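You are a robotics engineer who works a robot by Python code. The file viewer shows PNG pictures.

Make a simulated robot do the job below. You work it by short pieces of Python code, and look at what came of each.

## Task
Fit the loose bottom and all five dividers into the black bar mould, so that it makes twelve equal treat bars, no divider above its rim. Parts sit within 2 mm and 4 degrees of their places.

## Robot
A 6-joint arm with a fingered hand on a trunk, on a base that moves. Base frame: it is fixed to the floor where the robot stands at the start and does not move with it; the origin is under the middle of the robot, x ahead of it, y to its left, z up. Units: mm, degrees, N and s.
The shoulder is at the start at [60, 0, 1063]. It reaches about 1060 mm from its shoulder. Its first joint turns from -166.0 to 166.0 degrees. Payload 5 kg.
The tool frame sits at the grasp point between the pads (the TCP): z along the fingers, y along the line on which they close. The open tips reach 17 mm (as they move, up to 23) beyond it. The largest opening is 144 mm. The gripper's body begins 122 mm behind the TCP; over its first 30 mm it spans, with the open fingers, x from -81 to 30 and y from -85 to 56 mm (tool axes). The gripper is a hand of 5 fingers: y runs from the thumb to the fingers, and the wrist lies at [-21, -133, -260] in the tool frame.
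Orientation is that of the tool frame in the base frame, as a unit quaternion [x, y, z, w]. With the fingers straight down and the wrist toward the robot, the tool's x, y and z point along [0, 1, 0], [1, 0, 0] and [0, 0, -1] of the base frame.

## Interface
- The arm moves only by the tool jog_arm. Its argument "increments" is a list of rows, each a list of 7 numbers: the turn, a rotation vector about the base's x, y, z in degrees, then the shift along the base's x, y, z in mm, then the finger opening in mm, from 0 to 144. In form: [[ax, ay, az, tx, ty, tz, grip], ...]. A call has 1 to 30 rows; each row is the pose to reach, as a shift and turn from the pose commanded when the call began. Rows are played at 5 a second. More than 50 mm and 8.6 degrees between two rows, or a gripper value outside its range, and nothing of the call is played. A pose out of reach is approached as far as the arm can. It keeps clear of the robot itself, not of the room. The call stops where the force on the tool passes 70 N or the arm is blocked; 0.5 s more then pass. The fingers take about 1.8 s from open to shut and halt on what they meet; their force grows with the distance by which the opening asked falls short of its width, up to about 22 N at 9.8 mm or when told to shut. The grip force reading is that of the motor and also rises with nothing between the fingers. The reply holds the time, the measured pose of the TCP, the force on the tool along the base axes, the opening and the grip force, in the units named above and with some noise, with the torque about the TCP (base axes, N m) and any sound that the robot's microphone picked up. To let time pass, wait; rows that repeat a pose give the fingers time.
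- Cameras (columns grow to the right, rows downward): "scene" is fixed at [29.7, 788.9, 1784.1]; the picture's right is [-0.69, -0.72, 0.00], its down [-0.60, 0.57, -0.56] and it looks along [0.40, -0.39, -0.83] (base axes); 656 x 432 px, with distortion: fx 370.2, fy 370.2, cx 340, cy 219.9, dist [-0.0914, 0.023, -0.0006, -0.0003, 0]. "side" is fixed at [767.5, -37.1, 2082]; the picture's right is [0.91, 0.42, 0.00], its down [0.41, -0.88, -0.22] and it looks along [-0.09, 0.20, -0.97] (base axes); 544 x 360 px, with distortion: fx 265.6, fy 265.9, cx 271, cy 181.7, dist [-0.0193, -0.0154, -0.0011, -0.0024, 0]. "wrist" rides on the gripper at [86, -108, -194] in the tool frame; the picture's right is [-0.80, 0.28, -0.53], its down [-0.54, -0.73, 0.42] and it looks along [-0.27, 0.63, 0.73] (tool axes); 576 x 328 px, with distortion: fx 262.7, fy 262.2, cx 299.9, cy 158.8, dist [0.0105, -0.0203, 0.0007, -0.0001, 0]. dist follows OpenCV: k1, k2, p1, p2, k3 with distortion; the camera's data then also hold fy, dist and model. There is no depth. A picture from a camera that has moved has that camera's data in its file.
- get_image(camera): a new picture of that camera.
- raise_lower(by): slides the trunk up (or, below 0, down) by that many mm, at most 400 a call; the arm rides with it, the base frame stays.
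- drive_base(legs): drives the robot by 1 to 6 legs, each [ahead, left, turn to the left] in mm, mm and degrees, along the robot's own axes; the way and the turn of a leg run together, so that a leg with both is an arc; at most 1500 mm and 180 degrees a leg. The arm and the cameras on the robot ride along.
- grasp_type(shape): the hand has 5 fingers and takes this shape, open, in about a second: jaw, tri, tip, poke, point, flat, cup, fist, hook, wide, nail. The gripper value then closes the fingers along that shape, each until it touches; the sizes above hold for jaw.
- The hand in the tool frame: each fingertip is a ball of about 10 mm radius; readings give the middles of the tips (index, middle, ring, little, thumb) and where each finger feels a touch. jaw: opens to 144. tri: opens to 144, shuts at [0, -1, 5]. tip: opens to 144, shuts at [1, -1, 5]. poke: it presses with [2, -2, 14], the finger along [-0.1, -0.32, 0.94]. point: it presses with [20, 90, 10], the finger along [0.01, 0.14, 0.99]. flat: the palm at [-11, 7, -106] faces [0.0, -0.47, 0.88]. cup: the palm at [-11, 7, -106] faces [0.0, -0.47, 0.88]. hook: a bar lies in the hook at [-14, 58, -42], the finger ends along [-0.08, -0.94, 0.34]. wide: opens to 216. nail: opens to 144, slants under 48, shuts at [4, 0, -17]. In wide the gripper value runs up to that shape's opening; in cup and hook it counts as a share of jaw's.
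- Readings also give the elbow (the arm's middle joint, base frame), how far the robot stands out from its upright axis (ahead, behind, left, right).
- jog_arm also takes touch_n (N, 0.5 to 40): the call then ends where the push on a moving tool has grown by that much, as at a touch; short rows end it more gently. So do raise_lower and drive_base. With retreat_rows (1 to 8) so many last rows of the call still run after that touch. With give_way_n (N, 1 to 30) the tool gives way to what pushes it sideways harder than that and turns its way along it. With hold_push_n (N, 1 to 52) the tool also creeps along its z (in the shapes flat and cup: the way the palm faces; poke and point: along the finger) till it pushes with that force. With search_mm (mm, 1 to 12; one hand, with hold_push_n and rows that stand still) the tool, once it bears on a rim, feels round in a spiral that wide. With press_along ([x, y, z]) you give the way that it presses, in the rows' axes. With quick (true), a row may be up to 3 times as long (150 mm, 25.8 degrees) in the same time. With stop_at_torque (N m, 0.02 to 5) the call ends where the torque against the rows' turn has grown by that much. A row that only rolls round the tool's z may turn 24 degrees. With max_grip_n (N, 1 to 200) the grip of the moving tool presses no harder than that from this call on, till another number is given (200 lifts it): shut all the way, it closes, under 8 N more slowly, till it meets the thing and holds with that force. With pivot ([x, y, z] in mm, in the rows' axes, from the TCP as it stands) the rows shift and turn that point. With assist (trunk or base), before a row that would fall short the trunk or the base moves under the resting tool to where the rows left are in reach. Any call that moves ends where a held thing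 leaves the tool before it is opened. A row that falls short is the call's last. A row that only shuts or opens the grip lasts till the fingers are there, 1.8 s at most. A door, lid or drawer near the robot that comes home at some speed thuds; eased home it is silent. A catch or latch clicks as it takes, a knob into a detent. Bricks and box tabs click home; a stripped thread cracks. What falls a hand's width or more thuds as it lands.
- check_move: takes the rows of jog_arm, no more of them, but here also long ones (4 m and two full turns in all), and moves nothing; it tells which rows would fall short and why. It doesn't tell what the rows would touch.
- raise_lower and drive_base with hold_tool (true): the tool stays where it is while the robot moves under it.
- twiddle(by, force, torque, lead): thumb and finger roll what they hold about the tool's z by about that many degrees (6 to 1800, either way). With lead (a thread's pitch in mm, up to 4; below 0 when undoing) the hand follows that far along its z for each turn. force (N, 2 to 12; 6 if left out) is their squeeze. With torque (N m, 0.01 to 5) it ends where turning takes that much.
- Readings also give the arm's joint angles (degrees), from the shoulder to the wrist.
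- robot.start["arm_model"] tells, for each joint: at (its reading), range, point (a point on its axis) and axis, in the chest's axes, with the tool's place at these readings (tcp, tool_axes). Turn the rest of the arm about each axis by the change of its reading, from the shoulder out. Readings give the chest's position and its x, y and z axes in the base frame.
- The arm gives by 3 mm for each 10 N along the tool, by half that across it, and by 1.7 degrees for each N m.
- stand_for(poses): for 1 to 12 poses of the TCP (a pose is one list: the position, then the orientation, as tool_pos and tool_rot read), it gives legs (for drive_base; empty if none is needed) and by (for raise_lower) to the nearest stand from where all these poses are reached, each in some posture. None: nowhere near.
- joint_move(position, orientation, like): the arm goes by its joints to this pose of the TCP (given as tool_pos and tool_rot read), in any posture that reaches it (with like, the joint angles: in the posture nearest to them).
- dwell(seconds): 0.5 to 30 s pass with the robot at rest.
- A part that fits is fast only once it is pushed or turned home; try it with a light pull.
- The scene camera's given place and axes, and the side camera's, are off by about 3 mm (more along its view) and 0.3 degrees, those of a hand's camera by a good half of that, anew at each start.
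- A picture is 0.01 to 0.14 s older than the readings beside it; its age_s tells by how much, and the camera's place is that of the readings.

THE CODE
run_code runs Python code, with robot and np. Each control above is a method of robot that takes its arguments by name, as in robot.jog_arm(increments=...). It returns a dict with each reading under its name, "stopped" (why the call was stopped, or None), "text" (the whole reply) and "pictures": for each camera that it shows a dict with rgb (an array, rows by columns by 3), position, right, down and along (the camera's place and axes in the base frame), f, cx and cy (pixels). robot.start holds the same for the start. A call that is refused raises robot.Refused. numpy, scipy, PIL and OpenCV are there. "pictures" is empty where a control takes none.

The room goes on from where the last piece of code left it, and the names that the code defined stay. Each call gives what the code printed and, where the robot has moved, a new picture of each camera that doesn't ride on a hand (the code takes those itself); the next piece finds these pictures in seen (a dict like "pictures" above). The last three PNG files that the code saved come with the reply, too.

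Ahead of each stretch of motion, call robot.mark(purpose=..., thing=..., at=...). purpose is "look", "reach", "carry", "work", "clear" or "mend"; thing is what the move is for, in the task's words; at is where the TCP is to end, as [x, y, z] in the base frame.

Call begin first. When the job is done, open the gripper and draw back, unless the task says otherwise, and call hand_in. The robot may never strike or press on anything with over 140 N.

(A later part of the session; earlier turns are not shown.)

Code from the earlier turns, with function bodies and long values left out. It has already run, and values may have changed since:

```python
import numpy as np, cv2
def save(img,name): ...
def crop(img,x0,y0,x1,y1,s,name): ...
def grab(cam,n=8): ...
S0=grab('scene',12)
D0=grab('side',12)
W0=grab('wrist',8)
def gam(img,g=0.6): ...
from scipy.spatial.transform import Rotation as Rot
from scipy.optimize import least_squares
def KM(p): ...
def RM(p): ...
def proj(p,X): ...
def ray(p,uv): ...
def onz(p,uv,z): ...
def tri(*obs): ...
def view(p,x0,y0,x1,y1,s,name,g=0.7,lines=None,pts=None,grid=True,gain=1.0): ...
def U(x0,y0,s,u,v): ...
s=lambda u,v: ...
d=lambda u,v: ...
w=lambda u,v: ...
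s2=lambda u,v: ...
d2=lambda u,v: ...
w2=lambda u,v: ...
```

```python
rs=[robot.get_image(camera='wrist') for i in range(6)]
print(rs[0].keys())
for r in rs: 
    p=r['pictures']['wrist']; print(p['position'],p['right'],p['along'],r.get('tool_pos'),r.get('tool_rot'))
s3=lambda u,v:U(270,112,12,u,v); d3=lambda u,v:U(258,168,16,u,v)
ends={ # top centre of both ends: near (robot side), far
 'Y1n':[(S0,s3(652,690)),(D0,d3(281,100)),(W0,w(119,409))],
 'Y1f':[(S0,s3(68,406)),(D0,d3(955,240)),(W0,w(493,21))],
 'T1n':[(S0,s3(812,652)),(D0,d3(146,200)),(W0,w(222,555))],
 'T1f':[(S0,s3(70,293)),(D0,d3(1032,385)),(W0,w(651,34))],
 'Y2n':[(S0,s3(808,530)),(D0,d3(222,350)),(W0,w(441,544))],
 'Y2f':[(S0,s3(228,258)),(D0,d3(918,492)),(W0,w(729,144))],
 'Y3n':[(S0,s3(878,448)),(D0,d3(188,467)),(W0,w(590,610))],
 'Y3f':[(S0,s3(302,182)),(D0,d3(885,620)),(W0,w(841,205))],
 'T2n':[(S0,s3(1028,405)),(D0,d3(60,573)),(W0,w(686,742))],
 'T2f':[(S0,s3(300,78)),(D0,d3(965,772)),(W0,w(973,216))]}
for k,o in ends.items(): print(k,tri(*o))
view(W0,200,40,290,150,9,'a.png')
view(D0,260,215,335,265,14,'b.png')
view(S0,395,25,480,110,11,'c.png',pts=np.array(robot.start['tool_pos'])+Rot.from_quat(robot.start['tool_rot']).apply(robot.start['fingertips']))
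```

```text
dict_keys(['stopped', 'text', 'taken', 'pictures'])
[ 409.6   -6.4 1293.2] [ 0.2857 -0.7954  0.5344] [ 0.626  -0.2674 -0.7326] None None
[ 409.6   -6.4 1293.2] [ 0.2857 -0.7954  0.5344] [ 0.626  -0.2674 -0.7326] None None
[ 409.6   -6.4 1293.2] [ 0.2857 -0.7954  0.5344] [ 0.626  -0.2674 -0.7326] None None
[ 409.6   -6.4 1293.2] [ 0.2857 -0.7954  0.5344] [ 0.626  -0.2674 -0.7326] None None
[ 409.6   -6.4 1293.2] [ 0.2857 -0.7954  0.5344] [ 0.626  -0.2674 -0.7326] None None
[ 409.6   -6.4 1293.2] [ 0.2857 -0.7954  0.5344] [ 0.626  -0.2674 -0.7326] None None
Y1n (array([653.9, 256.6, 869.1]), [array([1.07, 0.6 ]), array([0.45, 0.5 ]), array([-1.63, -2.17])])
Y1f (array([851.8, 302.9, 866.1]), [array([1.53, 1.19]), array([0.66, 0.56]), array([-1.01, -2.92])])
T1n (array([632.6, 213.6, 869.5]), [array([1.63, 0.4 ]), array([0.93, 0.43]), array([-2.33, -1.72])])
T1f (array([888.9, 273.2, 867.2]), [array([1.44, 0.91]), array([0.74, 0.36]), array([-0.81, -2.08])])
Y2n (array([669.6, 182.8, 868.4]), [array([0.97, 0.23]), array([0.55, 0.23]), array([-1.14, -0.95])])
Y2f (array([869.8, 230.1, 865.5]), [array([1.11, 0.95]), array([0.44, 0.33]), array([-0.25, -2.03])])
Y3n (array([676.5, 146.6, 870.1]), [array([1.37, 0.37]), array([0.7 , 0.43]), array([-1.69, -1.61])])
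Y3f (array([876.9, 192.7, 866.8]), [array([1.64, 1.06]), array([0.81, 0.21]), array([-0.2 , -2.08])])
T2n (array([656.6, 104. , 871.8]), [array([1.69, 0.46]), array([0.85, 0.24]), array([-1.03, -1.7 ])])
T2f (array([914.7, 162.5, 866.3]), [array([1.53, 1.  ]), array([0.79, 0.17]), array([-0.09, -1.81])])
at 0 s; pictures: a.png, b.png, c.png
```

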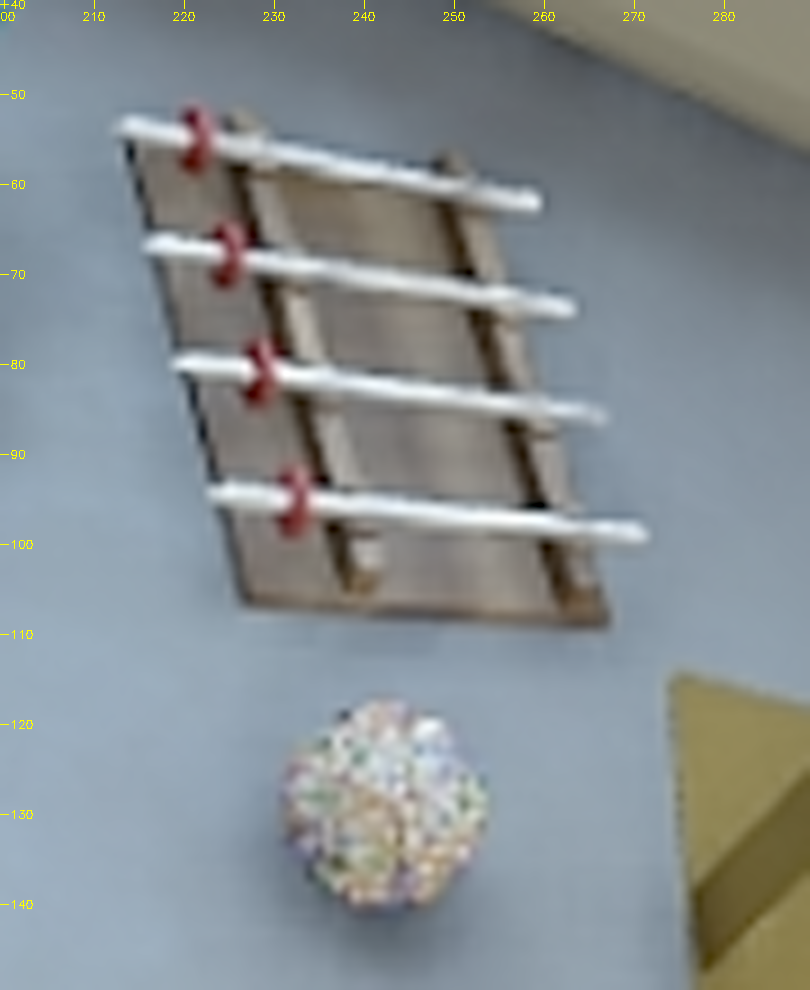

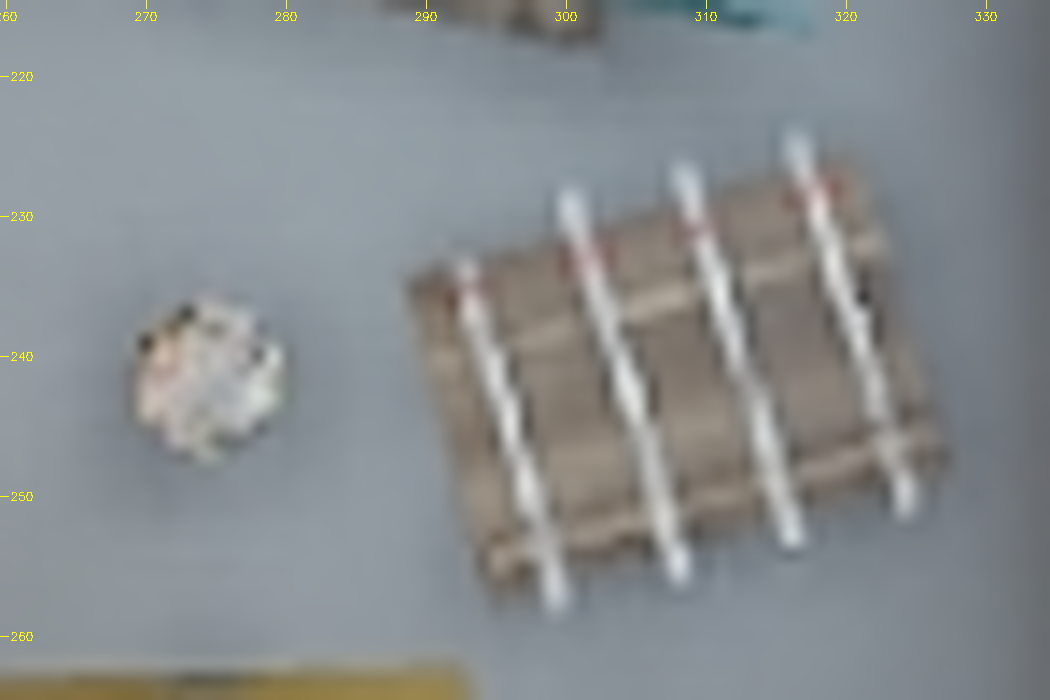

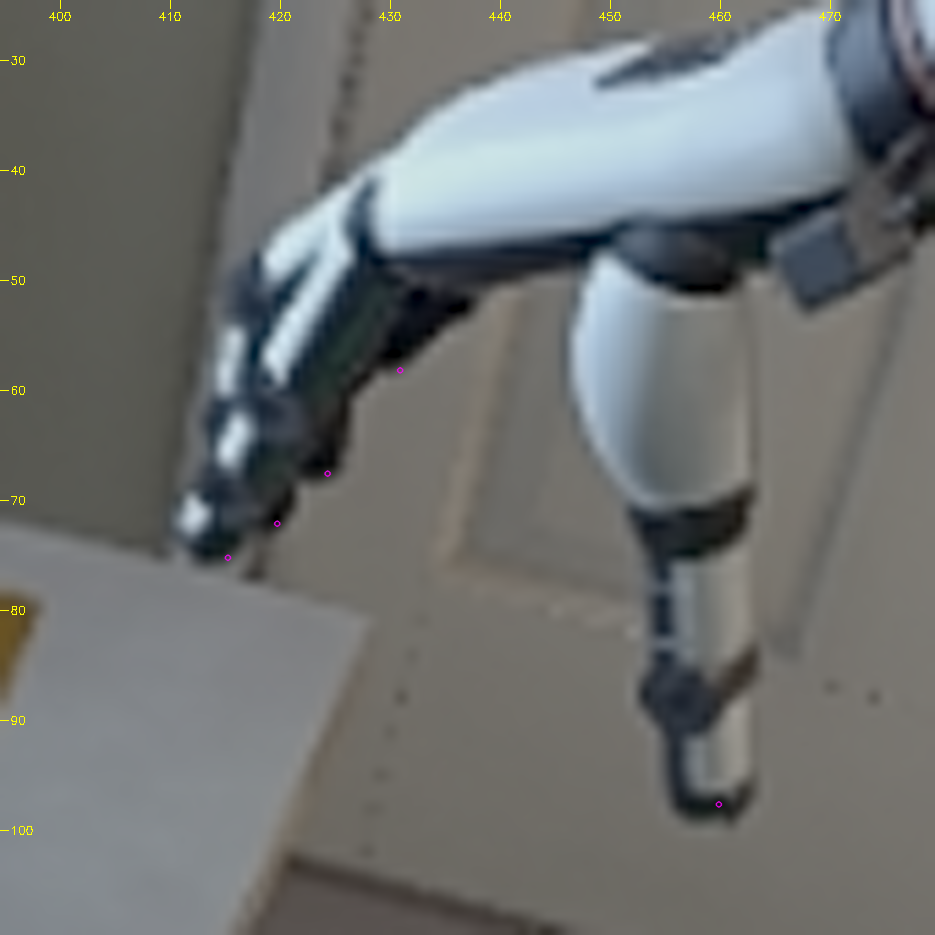

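```python
w4=lambda u,v:U(200,40,9,u,v); d4=lambda u,v:U(260,215,14,u,v)
def adj(p,dl):
    # dl: rotvec (deg) and shift (mm) in the camera's own axes
    q=dict(p); R=RM(p); R2=Rot.from_rotvec(np.radians(dl[:3])).as_matrix().T@R
    q['right'],q['down'],q['along']=R2; q['position']=np.array(p['position'],float)+R.T@dl[3:]
    return q
S0['cam']='scene';D0['cam']='side';W0['cam']='wrist'
F=dict(ends)
F['P1']=[(S0,s(107,700)),(D0,d(630,97)),(W0,w2(143,146))]
F['P2']=[(S0,s(645,828)),(D0,d(133,112)),(W0,w2(190,767))]
F['P3']=[(S0,s(830,385)),(D0,d(143,830))]
F['P4']=[(S0,s(328,277)),(D0,d(662,815))]
F['tA1']=[(S0,s(340,540)),(D0,d(428,115)),(W0,w2(324,229))]
F['tA2']=[(S0,s(430,552)),(D0,d(348,117)),(W0,w2(338,335))]
F['tB1']=[(S0,s(553,118)),(D0,d(446,884))]
F['tB2']=[(S0,s(640,130)),(D0,d(363,886))]
for i,(a,b) in enumerate([((424,52),(668,805)),((910,243),(85,800)),((570,955),(122,131)),((42,706),(685,148))]):
    F['M%d'%i]=[(S0,s2(*a)),(D0,d2(*b))]
F['ball']=[(S0,np.array([355.0,118.6])),(D0,d4(210,379)),(W0,w4(384,806))]
for i,(a,b) in enumerate([((116,126),(795,133)),((145,243),(682,163)),((174,362),(567,188)),((207,493),(465,258)),((542,201),(908,518)),((576,309),(794,549)),((607,416),(681,584)),((648,534),(559,612))]):
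    F['st%d'%i]=[(W0,w4(*a)),(D0,d4(*b))]
def BA(F,groups,extra=None):
    names=list(F); X0=np.array([tri(*F[n])[0] for n in names])
    cams=['scene','side','wrist']
    sig={'scene':[.3,.3,.3,3,3,5],'side':[.3,.3,.3,3,3,5],'wrist':[.17,.17,.17,1.7,1.7,2.5]}
    def res(v):
        dl={c:v[6*i:6*i+6] for i,c in enumerate(cams)}; X=v[18:].reshape(-1,3); r=[]
        cache={}
        for n,x in zip(names,X):
            for p,uv in F[n]:
                if id(p) not in cache: cache[id(p)]=adj(p,dl[p['cam']])
                r+=list((proj(cache[id(p)],x)[0]-uv)/0.35)
        for c in cams: r+=list(dl[c]/sig[c])
        for g,sg in groups:
            z=np.array([X[names.index(n),2] for n in g]); r+=list((z-z.mean())/sg)
        if extra: r+=extra(dl,dict(zip(names,X)))
        return np.array(r)
    o=least_squares(res,np.r_[np.zeros(18),X0.ravel()])
    return {c:o.x[6*i:6*i+6] for i,c in enumerate(cams)},dict(zip(names,o.x[18:].reshape(-1,3))),o
G=[(['P1','P2','P3','P4'],.2),(['tA1','tA2','tB1','tB2'],.2),(['M0','M1','M2','M3'],.2),(list(ends),.5)]
def ex(dl,X):
    r=[]
    for a,b in [('P1','P2'),]: pass
    r+=list(((X['tA1']+X['tA2'])/2-(X['P1']+X['P2'])/2)[:2]/1.0)
    r+=list(((X['tB1']+X['tB2'])/2-(X['P3']+X['P4'])/2)[:2]/1.0)
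    return r
DL,X,o=BA(F,G,ex)
np.set_printoptions(precision=2,suppress=True,linewidth=150)
print(DL,o.cost,len(o.fun)-len(o.x))
for k,v in X.items(): print(k,v)
Sa=adj(S0,DL['scene']);Da=adj(D0,DL['side']);Wa=adj(W0,DL['wrist'])
ft=np.array(robot.start['tool_pos'])+Rot.from_quat(robot.start['tool_rot']).apply(robot.start['fingertips'])
view(Sa,395,25,480,110,11,'c.png',pts=ft)
view(Wa,230,100,420,328,4,'b.png',pts=ft)
# sign
for a,b in [((216.5,285.5),(300.6,90.5)),((283,182),(300.8,166)),((229.5,113),(343,150)),((136,220),(341,59.5))]:
    print('sign',tri((Sa,np.array(a)),(Da,np.array(b))))
```

```text
{'scene': array([-0.23,  0.07,  0.16, -1.29,  0.66,  3.2 ]), 'side': array([-0.01,  0.23, -0.28,  1.94,  2.46,  1.07]), 'wrist': array([ 0.16,  0.05, -0.  , -0.06,  0.49, -2.83])} 39.14992358721481 87
Y1n [656.62 259.55 861.6 ]
Y1f [854.82 304.64 861.17]
T1n [636.33 215.96 861.42]
T1f [893.22 275.64 861.52]
Y2n [673.24 185.37 861.47]
Y2f [872.6  231.98 861.2 ]
Y3n [681.04 147.96 861.42]
Y3f [880.85 194.59 861.29]
T2n [661.2  105.29 861.48]
T2f [918.71 164.15 861.26]
P1 [905.6  -71.59 804.2 ]
P2 [ 748.02 -151.09  804.16]
P3 [ 854.64 -361.8   804.19]
P4 [1013.03 -282.93  804.2 ]
tA1 [ 838.89 -105.04  882.66]
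tA2 [ 814.54 -118.36  882.67]
tB1 [ 945.49 -315.49  882.65]
tB2 [ 921.05 -328.48  882.67]
M0 [522.93 622.46 859.52]
M1 [353.23 547.75 859.48]
M2 [254.86 774.74 859.47]
M3 [425.27 848.07 859.48]
ball [788.53 -23.92 824.4 ]
st0 [932.23 132.03 824.36]
st1 [901.83 106.45 824.45]
st2 [870.21  81.36 826.35]
st3 [849.17  54.58 815.46]
st4 [1014.91   33.69  827.4 ]
st5 [984.97   7.88 826.57]
st6 [956.13 -16.9  825.25]
st7 [923.12 -43.77 827.4 ]
sign (array([582. , 746.5, 811.6]), [array([0.05, 0.01]), array([ 0.02, -0.01])])
sign (array([750.9, 365.3, 804.1]), [array([-0.19, -0.03]), array([-0.12,  0.05])])
sign (array([ 883.7,  421.4, 1057.8]), [array([-0.03, -0.01]), array([-0.02,  0.01])])
sign (array([ 718.7,  807. , 1064.2]), [array([-0.77, -0.17]), array([-0.34,  0.26])])
at 0 s; pictures: c.png, b.png
```

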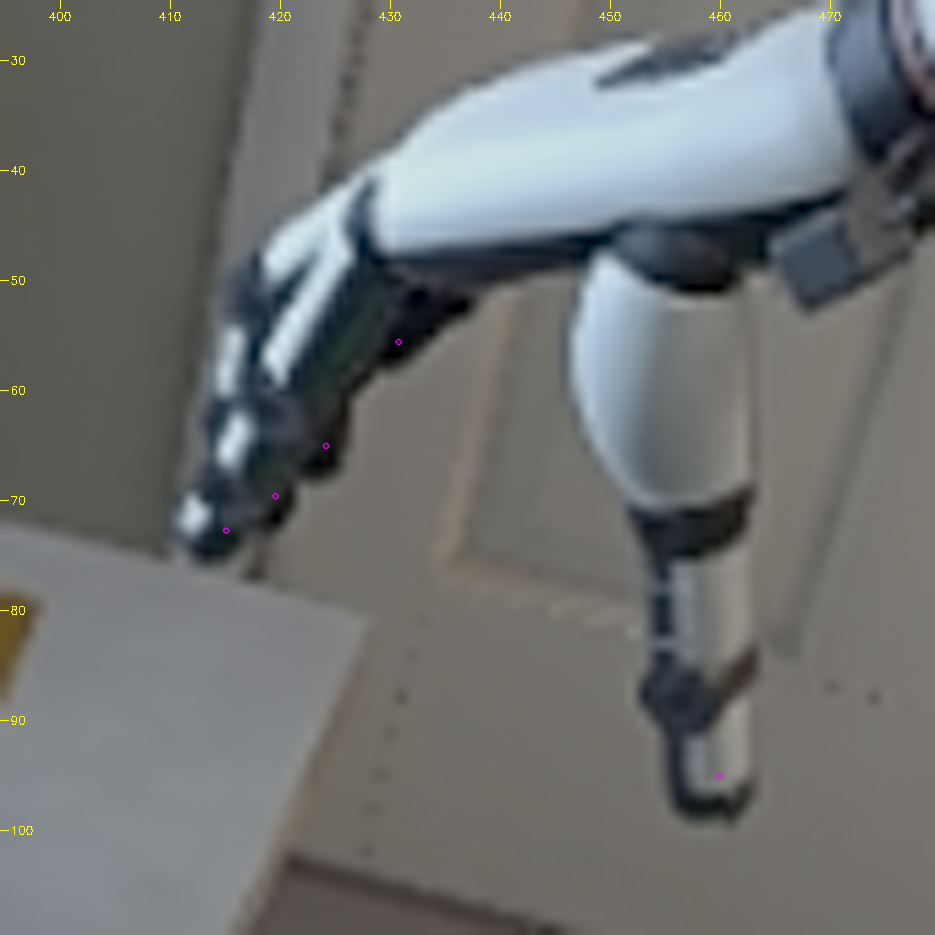

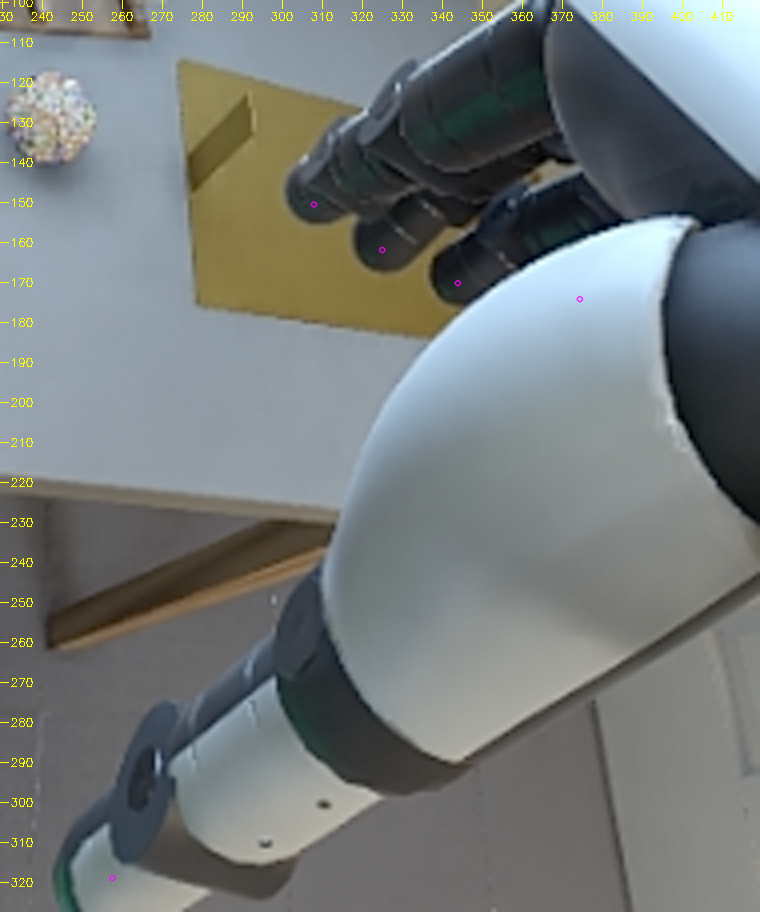

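```python
AM=robot.start['arm_model']; q0=np.array(AM['at']); JP=np.array(AM['point']); JA=np.array(AM['axis']); JR=np.array(AM['range'])
idx=[0,1,3,4,5,6]
def FK(q):
    R=np.eye(3);t=np.zeros(3);pts=[]
    for j in idx:
        a=JA[j]/np.linalg.norm(JA[j]); Rj=Rot.from_rotvec(a*np.radians(q[j]-q0[j])).as_matrix()
        pts.append(R@JP[j]+t)
        t=t+R@(JP[j]-Rj@JP[j]); R=R@Rj
    return R@np.array(AM['tcp'])+t, R@np.array(AM['tool_axes']).T, pts
def Ry(yaw):
    c,s_=np.cos(np.radians(yaw)),np.sin(np.radians(yaw))
    return np.array([[-s_,c,0],[c,s_,0],[0,0,-1.]]).T
def IK(pos,R,qi,chest=(1.4,0,1062.6),hd=0):
    Rc=Rot.from_euler('z',hd,degrees=True).as_matrix()
    pos=Rc.T@(np.array(pos)-chest); R=Rc.T@R
    def f(v):
        q=np.zeros(7);q[idx]=v; p,Rr,_=FK(q)
        return np.r_[p-pos,300*Rot.from_matrix(Rr@R.T).as_rotvec()]
    o=least_squares(f,np.clip(np.array(qi)[idx],JR[idx,0]+.01,JR[idx,1]-.01),bounds=(JR[idx,0],JR[idx,1]))
    q=np.zeros(7);q[idx]=o.x; return q,np.linalg.norm(o.fun)
def track(wps,chest=(1.4,0,1062.6),hd=0,q=None,n=6):
    q=q0.copy() if q is None else q
    for a,b in zip(wps[:-1],wps[1:]):
        me=0;ms=0;m5=999
        for t in np.linspace(0,1,n+1)[1:]:
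            v=np.array(a,float)*(1-t)+np.array(b,float)*t
            qn,e=IK(v[:3],Ry(v[3]),q,chest,hd); ms=max(ms,np.abs(qn-q).max()); q=qn; me=max(me,e); m5=min(m5,abs(q[5]))
        print(b,q.round(0),'err %.1f step %.0f'%(me,ms),m5)
    return q
wps=[[516,-93,1099,0],[827,-112,940,-63.5],[827,-112,868,-63.5],[827,-112,980,-63.5],[600,250,1000,25],[436,590,950,113.5],[436,590,870,113.5],[500,500,980,113.5],[790,135,940,103],[790,135,850,103],[790,135,940,103],[415,710,940,23.5],[415,710,850,23.5],[756,282,850,103],[365,752,850,113.5]]
track(wps)
print()
track(wps,chest=(120,50,1062.6))
print(Ry(0), Rot.from_matrix(Ry(0)).as_quat())
```

```text
[827, -112, 940, -63.5] [  0.  46.   0.  60. -58.  72.  59.] err 0.0 step 27 38.55065121756775
[827, -112, 868, -63.5] [  0.  50.   0.  64. -59.  65.  67.] err 0.0 step 1 64.64549679131918
[827, -112, 980, -63.5] [  0.  45.   0.  57. -58.  76.  54.] err 0.0 step 2 66.35391008397194
[600, 250, 1000, 25] [-22.   6.   0. 110.  -4.  30. -13.] err 0.0 step 21 30.459184452173822
[436, 590, 950, 113.5] [ -47.   39.    0.   70.   20.   71. -103.] err 0.0 step 22 31.690960399379435
[436, 590, 870, 113.5] [ -47.   44.    0.   74.   26.   63. -108.] err 0.0 step 1 63.240678123021034
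[500, 500, 980, 113.5] [ -37.   36.    0.   72.   16.   80. -113.] err 0.0 step 3 65.7014541265658
[790, 135, 940, 103] [  -1.   73.    0.   12.   -6.  123. -140.] err 17.4 step 23 83.69629254824171
[790, 135, 850, 103] [  -1.   80.    0.   12.   -3.  116. -140.] err 15.6 step 1 116.13845114978513
[790, 135, 940, 103] [  -1.   73.    0.   12.   -6.  123. -140.] err 17.4 step 1 117.33074012203288
[415, 710, 940, 23.5] [-69.  77.   0.   2. -56.  98.  16.] err 125.2 step 29 97.63419931529474
[415, 710, 850, 23.5] [-70.  84.   0.   2. -54.  91.  22.] err 59.6 step 1 91.19030457282203
[756, 282, 850, 103] [ -12.   85.    0.    2.   -0.  114. -127.] err 117.0 step 28 87.81325022860973
[365, 752, 850, 113.5] [-59.  85.   0.   2.   5.  88. -84.] err 54.2 step 8 87.88062741780799

[827, -112, 940, -63.5] [  5.  26.   0.  92. -58.  57.  69.] err 0.0 step 32 35.35160488447512
[827, -112, 868, -63.5] [  5.  32.   0.  95. -62.  50.  79.] err 0.0 step 2 50.010108732309405
[827, -112, 980, -63.5] [  5.  24.   0.  90. -57.  61.  63.] err 0.0 step 3 51.6641736424925
[600, 250, 1000, 25] [-22. -14.   0. 132.  -3.  30. -14.] err 0.0 step 19 29.023278043284012
[436, 590, 950, 113.5] [ -52.   21.    0.   99.   28.   58. -103.] err 0.0 step 20 29.762058575909865
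[436, 590, 870, 113.5] [ -52.   27.    0.  102.   37.   50. -110.] err 0.0 step 2 50.16989717539319
[500, 500, 980, 113.5] [ -41.   16.    0.  101.   23.   69. -113.] err 0.0 step 3 52.877120890745935
[790, 135, 940, 103] [   3.   41.    0.   68.    4.  101. -146.] err 0.0 step 12 72.96179265400733
[790, 135, 850, 103] [   3.   47.    0.   72.   10.   91. -147.] err 0.0 step 2 90.73894650293968
[790, 135, 940, 103] [   3.   41.    0.   68.    4.  101. -146.] err 0.0 step 2 92.26035089631941
[415, 710, 940, 23.5] [-78.  31.   0.  85. -56.  56.  64.] err 0.0 step 67 20.620186853827796
[415, 710, 850, 23.5] [-78.  37.   0.  89. -61.  48.  76.] err 0.0 step 2 48.101548609870484
[756, 282, 850, 103] [ -10.   43.    0.   80.   19.   79. -135.] err 0.0 step 100 9.782919738462924
[365, 752, 850, 113.5] [-66.  44.   0.  78.  31.  46. -89.] err 0.0 step 11 46.4682005970437
[[-0.  1.  0.]
 [ 1.  0.  0.]
 [ 0.  0. -1.]] [0.71 0.71 0.   0.  ]
at 0 s; pictures: none, as the robot has not moved
```

```python
uu=np.array([np.cos(np.radians(24)),np.sin(np.radians(24)),0]); vv=np.array([-uu[1],uu[0],0])
for uv in [(428,80.5),(379,191),(329.5,300),(288,388)]:
    x=onz(Sa,np.array(uv),803); print('edge',x,x@uu,x@vv)
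for uv in [(356,286),(395,198)]:
    x=onz(Sa,np.array(uv),0); print('leg',x,x@uu,x@vv)
for uv in [(88,260),(245,262)]:
    x=onz(Wa,np.array(uv),0); print('leg w',x,x@uu,x@vv)
def quat(yaw): return list(Rot.from_matrix(Ry(yaw)).as_quat())
poses=[[827,-112,868,-63.5],[436,590,870,113.5],[790,135,930,-77],[765,246,930,-77],[416,710,930,23.5],[756,282,930,103],[781,171,930,103],[365,752,930,113.5]]
print(robot.stand_for(poses=[p[:3]+quat(p[3]) for p in poses])['text'])
wps=[[616,-3,1099,0],[827,-112,940,-63.5],[827,-112,868,-63.5],[827,-112,980,-63.5],[630,270,980,25],[436,590,950,113.5],[436,590,870,113.5],[436,590,950,113.5],[765,246,930,-77],[765,246,850,-77],[600,480,950,-25],[416,710,930,23.5],[416,710,850,23.5],[416,710,930,23.5],[756,282,930,103],[756,282,850,103],[365,752,930,113.5],[365,752,850,113.5]]
track(wps,chest=(100,90,1062.6),n=10)
```

```text
edge [ 761.03 -450.94  803.  ] 511.8186571848455 -721.4924513843132
edge [495.72 157.43 803.  ] 516.8974055682168 -57.804649898992054
edge [330.14 541.19 803.  ] 521.7194939171417 360.12198256159996
edge [232.32 774.53 803.  ] 527.2631746894589 613.0725349951224
leg [535.67 186.35   0.  ] 565.1544775420532 -47.63485426826578
leg [ 773.06 -391.07    0.  ] 547.1618909786242 -671.6938985663662
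leg w [521.77 156.69   0.  ] 540.3897456873273 -69.0734786143976
leg w [ 772.72 -409.58    0.  ] 539.3196476367616 -688.4609257091362
legs: [[150.0, 75.0, 0.0]]
by: 100.0
[827, -112, 940, -63.5] [  9.  30.   0.  86. -56.  56.  64.] err 0.0 step 14 36.75310080809601
[827, -112, 868, -63.5] [  9.  35.   0.  89. -60.  49.  74.] err 0.0 step 1 49.183493444419064
[827, -112, 980, -63.5] [  9.  28.   0.  84. -55.  60.  59.] err 0.0 step 2 50.16525587929685
[630, 270, 980, 25] [-16.  -6.   0. 127.   7.  26. -26.] err 0.0 step 13 25.46193898609109
[436, 590, 950, 113.5] [ -48.   18.    0.  102.   28.   60. -108.] err 0.0 step 14 27.785126936187318
[436, 590, 870, 113.5] [ -48.   25.    0.  106.   37.   52. -115.] err 0.0 step 1 52.296271687988835
[436, 590, 950, 113.5] [ -48.   18.    0.  102.   28.   60. -108.] err 0.0 step 1 53.02002434107523
[765, 246, 930, -77] [-27.  35.   0.  80. -64.  93.  88.] err 0.0 step 48 19.359899798342767
[765, 246, 850, -77] [-27.  41.   0.  83. -63.  84.  97.] err 0.0 step 1 84.27118506626638
[600, 480, 950, -25] [-54.  19.   0. 101. -63.  70.  82.] err 0.0 step 4 70.34755183099017
[416, 710, 930, 23.5] [-75.  26.   0.  94. -57.  51.  66.] err 0.0 step 3 50.9430317982683
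[416, 710, 850, 23.5] [-75.  33.   0.  97. -62.  44.  79.] err 0.0 step 1 43.60463643240238
[416, 710, 930, 23.5] [-75.  26.   0.  94. -57.  51.  66.] err 0.0 step 1 44.25761251691431
[756, 282, 930, 103] [  -6.   40.    0.   73.   11.   91. -136.] err 0.0 step 45 20.441678003009667
[756, 282, 850, 103] [  -6.   45.    0.   76.   16.   83. -138.] err 0.0 step 1 82.87881688107342
[365, 752, 930, 113.5] [-63.  34.   0.  82.  26.  54. -89.] err 0.0 step 8 53.57946578638914
[365, 752, 850, 113.5] [-63.  39.   0.  85.  35.  46. -95.] err 0.0 step 1 46.169705503756795
at 0 s; pictures: scene, side
```

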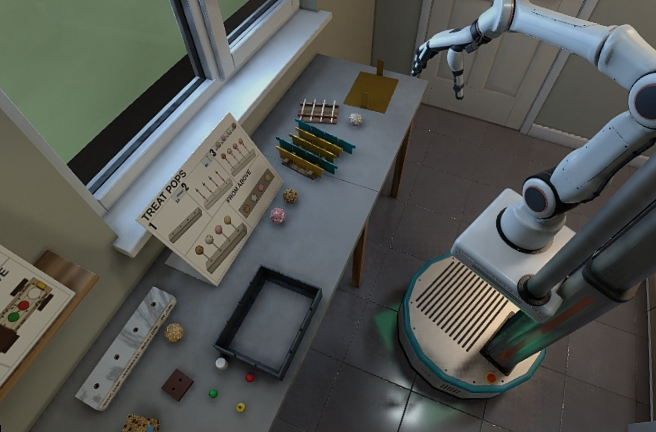

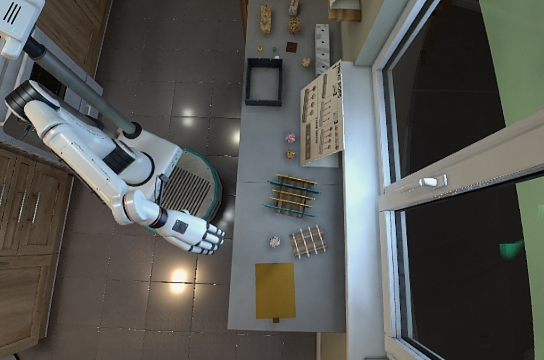

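```python
robot.mark(purpose='reach',thing='loose bottom (its near tab)',at=[827,-112,870])
r=robot.drive_base(legs=[[100,90,0]]); print(r['text'])
r=robot.grasp_type(shape='tri'); print(r['text'])
W1=grab('wrist',6); W1['cam']='wrist'
print({k:v for k,v in W1.items() if k not in('rgb','avg')})
view(W1,0,0,576,328,2,'a.png',g=.9)
```

```text
clock: 1.6
tool_pos: [616.2, -2.9, 1098.9]
tool_rot: [0.707, 0.707, -0.002, 0.0]
ft_force: [-0.7, -0.2, 0.3]
torque: [0.0, 0.01, 0.0]
finger_gap: 143.7
gripper_force: 0.1
shape: jaw
fingertips: [[8.7, 80.7, 4.8], [-15.6, 82.0, 5.4], [-38.6, 82.9, -0.3], [-60.6, 79.4, -25.9], [0.2, -82.5, 2.8]]
joint angles: [19.5, -17.0, 0.0, 119.9, 3.9, 50.1, -41.6]
elbow: [97.9, 110.7, 1414.0]
trunk travel left (down, up): [-472.0, 118.0]
robot x, y, heading: [98.6, 87.4, -0.2]
stands out: [624.0, 319.0, 319.0, 319.0]
chest position: [100.5, 90.7, 1062.1]
chest axes: [[1.0, 0.0, -0.0004], [0.0, 1.0, -0.0003], [0.0004, 0.0003, 1.0]]
clock: 2.5
tool_pos: [616.0, -2.9, 1099.1]
tool_rot: [0.708, 0.707, -0.001, 0.001]
ft_force: [-0.6, 0.9, -0.8]
torque: [-0.02, -0.02, -0.01]
finger_gap: 142.3
gripper_force: 0.0
shape: tri
fingertips: [[12.5, 81.5, 5.4], [-11.7, 81.9, 5.8], [-36.4, -9.8, -76.1], [-51.5, -12.6, -80.5], [0.2, -82.5, 2.8]]
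joint angles: [19.5, -17.1, 0.0, 120.0, 3.8, 50.1, -41.5]
elbow: [97.9, 110.7, 1414.0]
trunk travel left (down, up): [-472.0, 118.0]
robot x, y, heading: [98.7, 87.5, -0.2]
stands out: [624.0, 319.0, 319.0, 319.0]
chest position: [100.5, 90.7, 1062.1]
chest axes: [[1.0, 0.0, -0.0003], [0.0, 1.0, -0.0002], [0.0003, 0.0002, 1.0]]
{'position': array([ 509.9,   83.9, 1294. ]), 'right': array([ 0.28, -0.8 ,  0.53]), 'down': array([-0.73, -0.54, -0.42]), 'along': array([ 0.63, -0.27, -0.73]), 'f': 262.7, 'cx': 299.9, 'cy': 158.8, 'fy': 262.2, 'dist': array([ 0.01, -0.02,  0.  , -0.  ,  0.  ]), 'model': 'radial', 'age_s': 0.101, 'cam': 'wrist'}
at 2 s; pictures: scene, side, a.png
```

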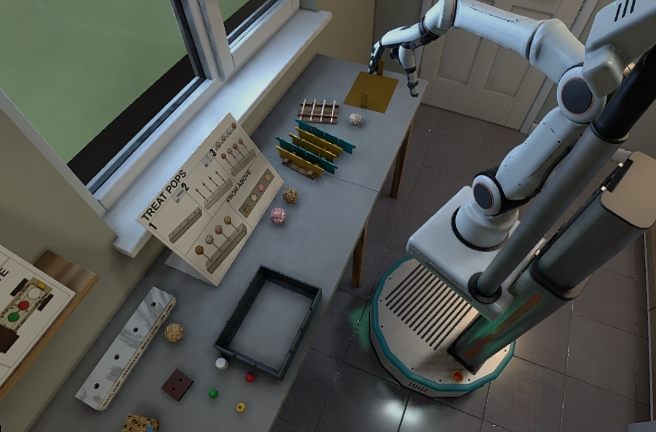

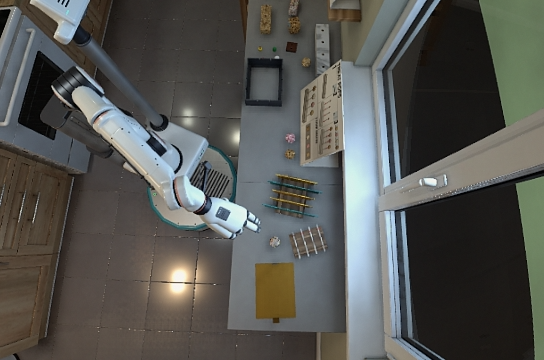

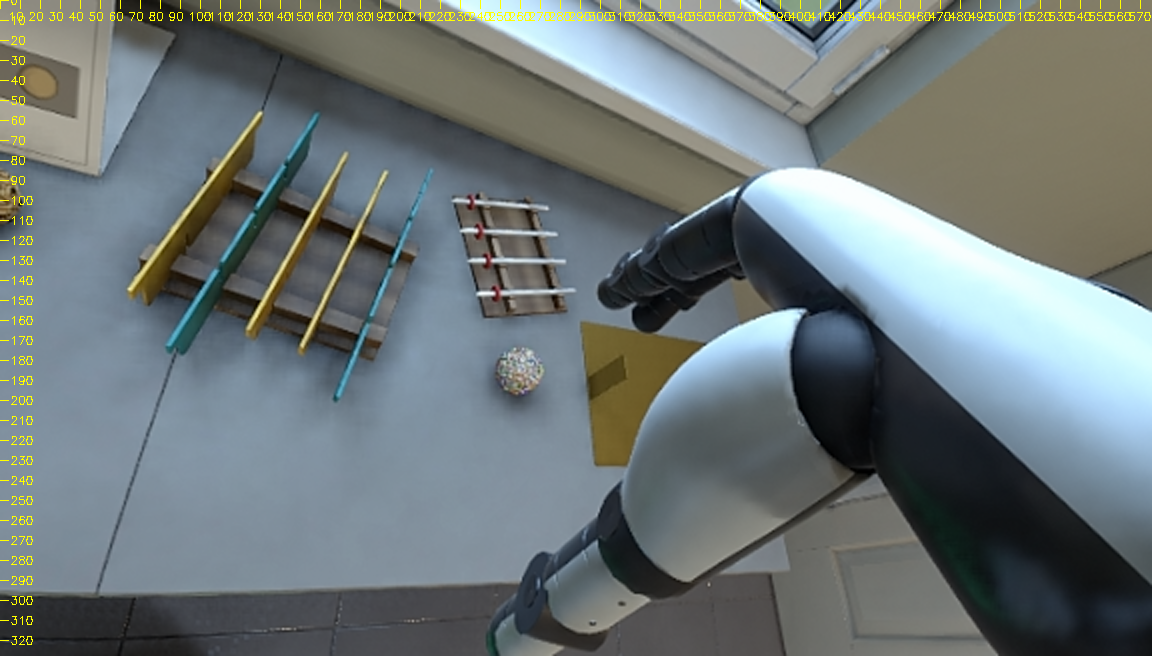

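```python
from scipy.interpolate import CubicSpline, PchipInterpolator
LOG=[]
def meas(r): return np.array(r['tool_pos'],float),Rot.from_quat(r['tool_rot']).as_matrix()
CMD={'p':np.array([616.1,-2.9,1099.0]),'R':Rot.from_quat([0.7074,0.707,-0.0012,0.0003]).as_matrix(),'g':144.}
def ypr(R):
    yaw=np.degrees(np.arctan2(R[1,1],R[0,1])); e=Rot.from_matrix(Ry(yaw).T@R).as_rotvec(degrees=True); return np.array([yaw,e[0],e[1]])
def RR(yaw,rx=0,ry=0): return Ry(yaw)@Rot.from_rotvec([rx,ry,0],degrees=True).as_matrix()
def plan(wps,vmax=42,wmax=7.5,ease=True,n=None):
    # wps: [x,y,z,yaw,rx,ry,grip]; smooth path from the commanded pose
    a=np.r_[CMD['p'],ypr(CMD['R']),CMD['g']]; W=np.array([a]+[list(x) for x in wps],float)
    dd=np.array([max(np.linalg.norm(W[i+1,:3]-W[i,:3])/vmax,np.linalg.norm(W[i+1,3:6]-W[i,3:6])/wmax,1e-3) for i in range(len(W)-1)])
    t=np.r_[0,np.cumsum(dd)]; sp=PchipInterpolator(t,W,axis=0)
    tt=np.linspace(0,t[-1],400); Q=sp(tt)
    ds=np.maximum(np.linalg.norm(np.diff(Q[:,:3],axis=0),axis=1)/vmax,np.linalg.norm(np.diff(Q[:,3:6],axis=0),axis=1)/wmax)+1e-7
    S=np.r_[0,np.cumsum(ds)]; L=S[-1]
    if n is None: n=int(np.ceil(L+(2 if ease and L>2 else 0)))
    n=max(n,1)
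    wt=np.ones(n)
    if ease and n>=5: wt[0]=wt[-1]=.35; wt[1]=wt[-2]=.7
    u=np.cumsum(wt)/wt.sum()*L
    return sp(np.interp(u,S,tt))
def rows_of(Q):
    rows=[]
    for v in Q:
        rv=Rot.from_matrix(RR(*v[3:6])@CMD['R'].T).as_rotvec(degrees=True)
        rows.append([float(x) for x in np.r_[rv,v[:3]-CMD['p'],np.clip(v[6],0,144)]])
    return rows
def show(r):
    p,R=meas(r)
    print('t',r['clock'],'stop',r['stopped'],'pos',p,'ypr',ypr(R),'F',r['ft_force'],'T',r['torque'],'gap',r['finger_gap'],'gf',r['gripper_force'])
    print('   ',[l for l in r['text'].split('\n') if not l.startswith(('clock','tool_','ft_f','torque','finger_gap','gripper_f','shape','elbow','robot x','stands','chest'))])
def play(Q,**kw):
    global last
    rows=rows_of(Q); r=robot.jog_arm(increments=rows,**kw); last=r; LOG.append(r)
    if r['stopped'] is None:
        CMD['p']=np.array(Q[-1][:3],float); CMD['R']=RR(*Q[-1][3:6])
    else:
        CMD['p'],CMD['R']=meas(r)
    CMD['g']=Q[-1][6]; show(r); return r
def go(wps,vmax=42,wmax=7.5,n=None,ease=True,hold=0,**kw):
    Q=plan(wps,vmax,wmax,ease,n)
    if hold: Q=np.vstack([Q]+[Q[-1:]]*hold)
    return play(Q,**kw)
def wr(n=6):
    p=grab('wrist',n); p['cam']='wrist'; p['r']=last; return p
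tab=(X['tA1']+X['tA2'])/2; print(tab)
robot.mark(purpose='reach',thing='loose bottom (its near tab)',at=[826.7,-111.7,876])
go([[800,-100,975,-57,0,0,50],[826.7,-111.7,918,-63.3,0,0,36]])
W2=wr(); print(W2['position'])
view(W2,0,0,576,328,2,'a.png',g=.9,grid=False,pts=[X[k] for k in ['P1','P2','P3','P4','tA1','tA2','tB1','tB2']])
```

```text
[ 826.72 -111.7   882.67]
t 6.2 stop None pos [ 825.7 -110.8  919. ] ypr [-63.29  -0.11  -0.03] F [-0.3, -0.3, 0.6] T [0.01, -0.02, 0.03] gap 37.0 gf 0.1
    ['fingertips: [[11.8, 27.2, 4.5], [-12.1, 28.1, 5.5], [-35.2, -10.1, -78.5], [-51.2, -12.4, -88.3], [-0.5, -28.3, 3.8]]', 'joint angles: [8.9, 31.1, 0.0, 88.2, -57.2, 53.5, 67.1]', "joints allow a turn about the tool's z of: [70.0, -30.0]", 'trunk travel left (down, up): [-472.0, 118.0]']
[ 855.4   26.9 1113.9]
at 6 s; pictures: scene, side, a.png
```

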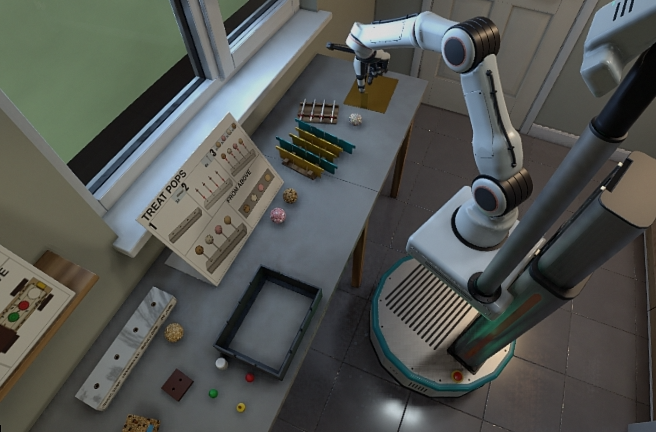

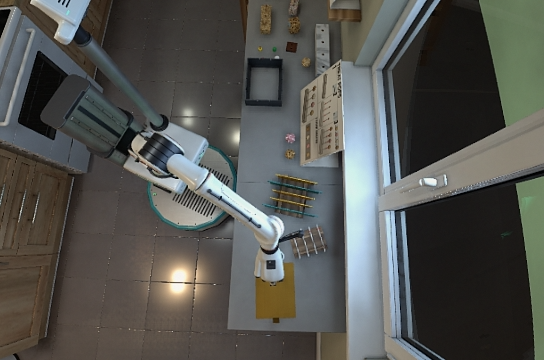

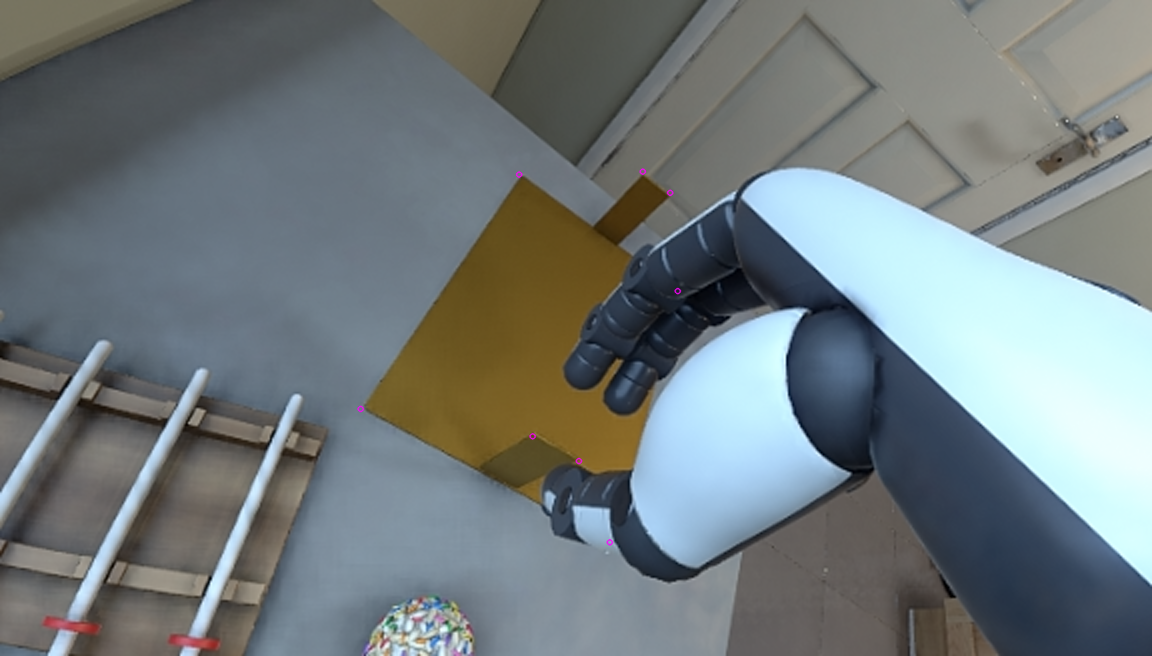

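```python
def tips(r):
    p,R=meas(r); return p+np.array(r['fingertips'])@R.T
view(W2,170,160,330,290,7,'a.png',g=.7,pts=tips(last))
view(W2,245,75,345,135,10,'b.png',g=.7)
view(W1,215,85,335,245,6,'c.png',g=.8)
```

```text
at 6 s; pictures: a.png, b.png, c.png
```

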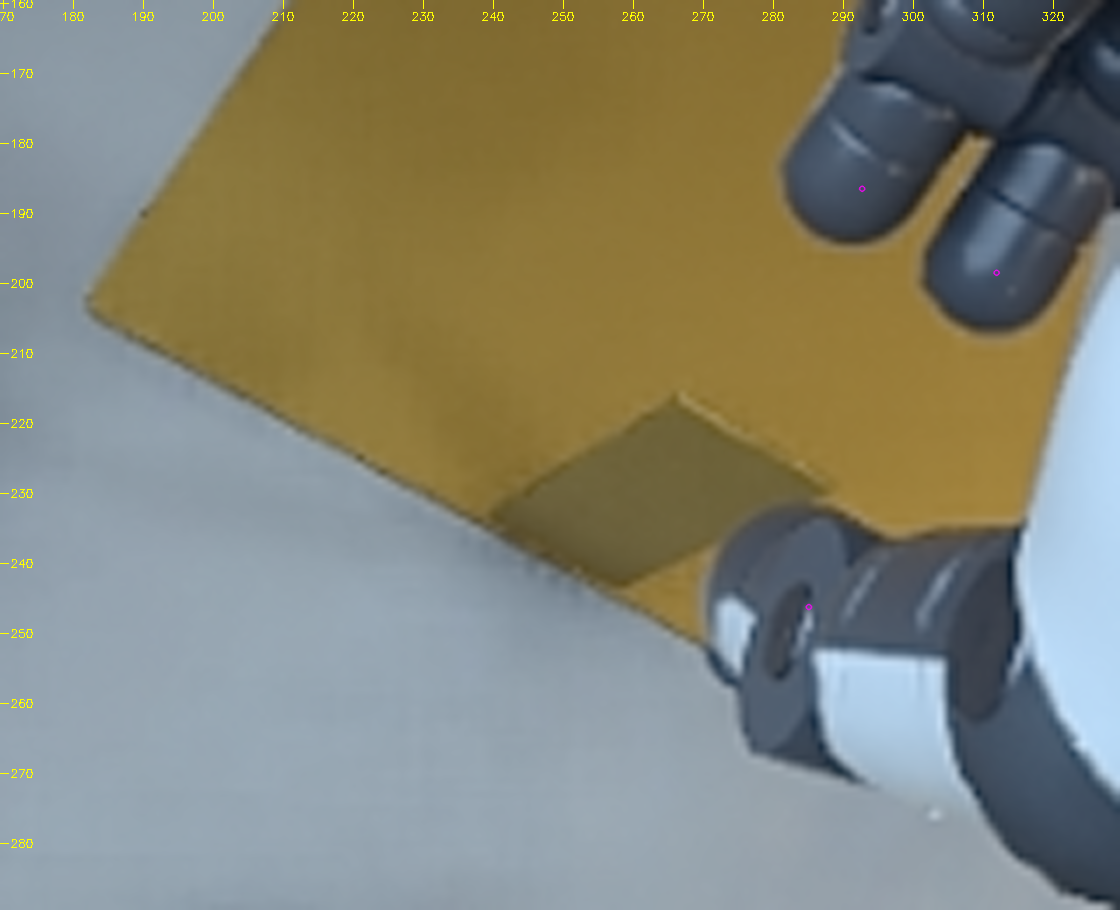

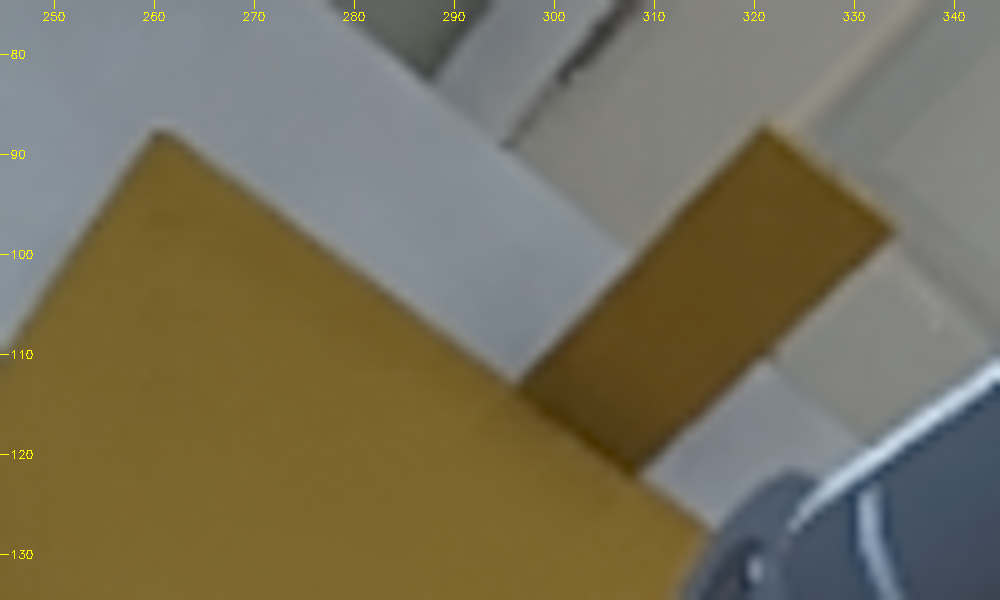

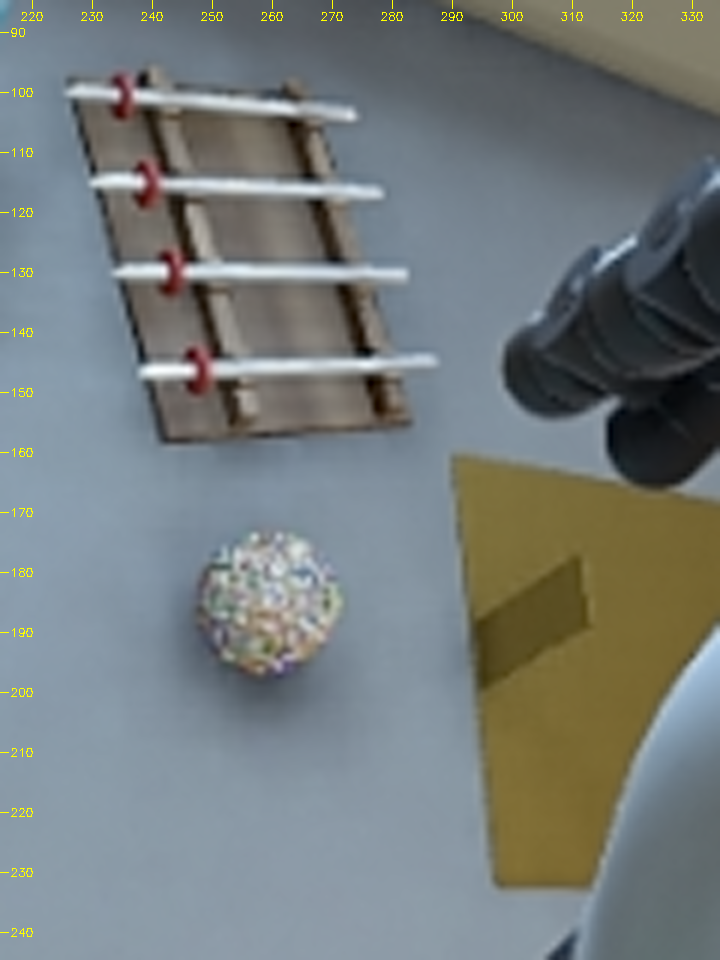

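```python
W0['r']=robot.start; W1['r']=r
for W in (W0,W1,W2):
    p,R=meas(W['r']); print(R.T@(W['position']-p),(RM(W)@R).ravel().round(4))
a5=lambda u,v:U(170,160,7,u,v); b5=lambda u,v:U(245,75,10,u,v); c5=lambda u,v:U(215,85,6,u,v)
F['P1']+=[(W2,a5(85,300)),(W1,c5(451,453))]; F['P2']+=[(W1,c5(495,886))]
F['P4']+=[(W2,b5(158,125))]
F['tA1']+=[(W2,a5(679,394)),(W1,c5(583,553))]; F['tA2']+=[(W2,a5(838,488)),(W1,c5(591,627))]
F['tB1']+=[(W2,b5(766,120))]; F['tB2']+=[(W2,b5(900,228))]
for i,uv in enumerate([(66,91),(89,182),(112,273),(139,372),(357,115),(383,193),(409,274),(439,360)]): F['st%d'%i]+=[(W1,c5(*uv))]
F['ball']+=[(W1,c5(269,603))]
F.pop('st3')
MP=np.mean([meas(W['r'])[1].T@(W['position']-meas(W['r'])[0]) for W in (W0,W1,W2)],0)
MR=np.mean([RM(W)@meas(W['r'])[1] for W in (W0,W1,W2)],0)
WT=dict(W2); WT['position']=MP; WT['right'],WT['down'],WT['along']=MR
tipobs=[(W2['r']['fingertips'][0],a5(851,174)),(W2['r']['fingertips'][1],a5(991,266)),(robot.start['fingertips'][0],w2(496,479)),(robot.start['fingertips'][1],w2(664,604))]
def ex2(dl,X):
    r=ex(dl,X); c=adj(WT,dl['wrist'])
    for x,uv in tipobs: r+=list((proj(c,x)[0]-uv)/0.5)
    return r
DL,X,o=BA(F,G,ex2)
print(DL,o.cost,len(o.fun)-len(o.x))
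for k,v in X.items(): print(k,v)
c=adj(WT,DL['wrist']); print([proj(c,x)[0]-uv for x,uv in tipobs])
tab=(X['tA1']+X['tA2'])/2; print('tab',tab,np.linalg.norm(X['tA1']-X['tA2']))
for a,b in [('P1','P2'),('P4','P3'),('P4','P1'),('P3','P2')]:
    v=X[a]-X[b]; print(np.linalg.norm(v),np.degrees(np.arctan2(v[1],v[0])))
```

```text
[  86.52 -106.78 -194.47] [-0.8   0.28 -0.53 -0.54 -0.72  0.42 -0.27  0.63  0.73]
[  86.1  -106.22 -195.14] [-0.8   0.28 -0.53 -0.54 -0.73  0.43 -0.27  0.63  0.73]
[  88.33 -109.28 -195.15] [-0.8   0.28 -0.53 -0.54 -0.73  0.42 -0.27  0.63  0.73]
{'scene': array([-0.3 ,  0.04,  0.5 , -2.5 ,  0.86,  1.9 ]), 'side': array([-0.  ,  0.29, -0.01,  1.22,  2.39, -0.25]), 'wrist': array([ 0.09, -0.17,  0.41,  0.34,  2.5 , -2.22])} 59.32993023528399 130
Y1n [657.06 260.7  860.61]
Y1f [855.99 304.98 860.23]
T1n [636.45 217.01 860.38]
T1f [894.26 275.64 860.55]
Y2n [673.23 186.09 860.4 ]
Y2f [873.28 231.91 860.18]
Y3n [680.78 148.52 860.33]
Y3f [881.27 194.34 860.24]
T2n [660.61 105.83 860.36]
T2f [918.96 163.62 860.18]
P1 [906.07 -72.5  801.64]
P2 [ 747.29 -151.12  801.61]
P3 [ 852.23 -363.    801.64]
P4 [1012.38 -285.88  801.67]
tA1 [ 838.53 -106.42  879.32]
tA2 [ 813.22 -118.82  879.33]
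tB1 [ 943.58 -317.84  879.29]
tB2 [ 918.67 -330.04  879.29]
M0 [525.07 624.4  858.64]
M1 [354.51 550.43 858.6 ]
M2 [257.12 778.26 858.6 ]
M3 [428.44 850.99 858.6 ]
ball [788.19 -24.52 822.27]
st0 [933.33 131.66 823.1 ]
st1 [902.38 105.89 823.06]
st2 [870.73  80.88 824.83]
st4 [1015.42   32.58  825.05]
st5 [985.54   6.9  824.39]
st6 [956.2  -18.13 823.35]
st7 [923.59 -44.64 825.26]
[array([0.8 , 0.82]), array([ 0.1 , -0.39]), array([-0.42,  0.74]), array([-0.05, -0.51])]
tab [ 825.88 -112.62  879.32] 28.186640080131628
177.18243074084026 26.341277319514546
177.75815861224993 25.714355584631065
238.39002376654338 -63.51575469512925
236.44431965588242 -63.65151170857728
at 6 s; pictures: none, as the robot has not moved
```

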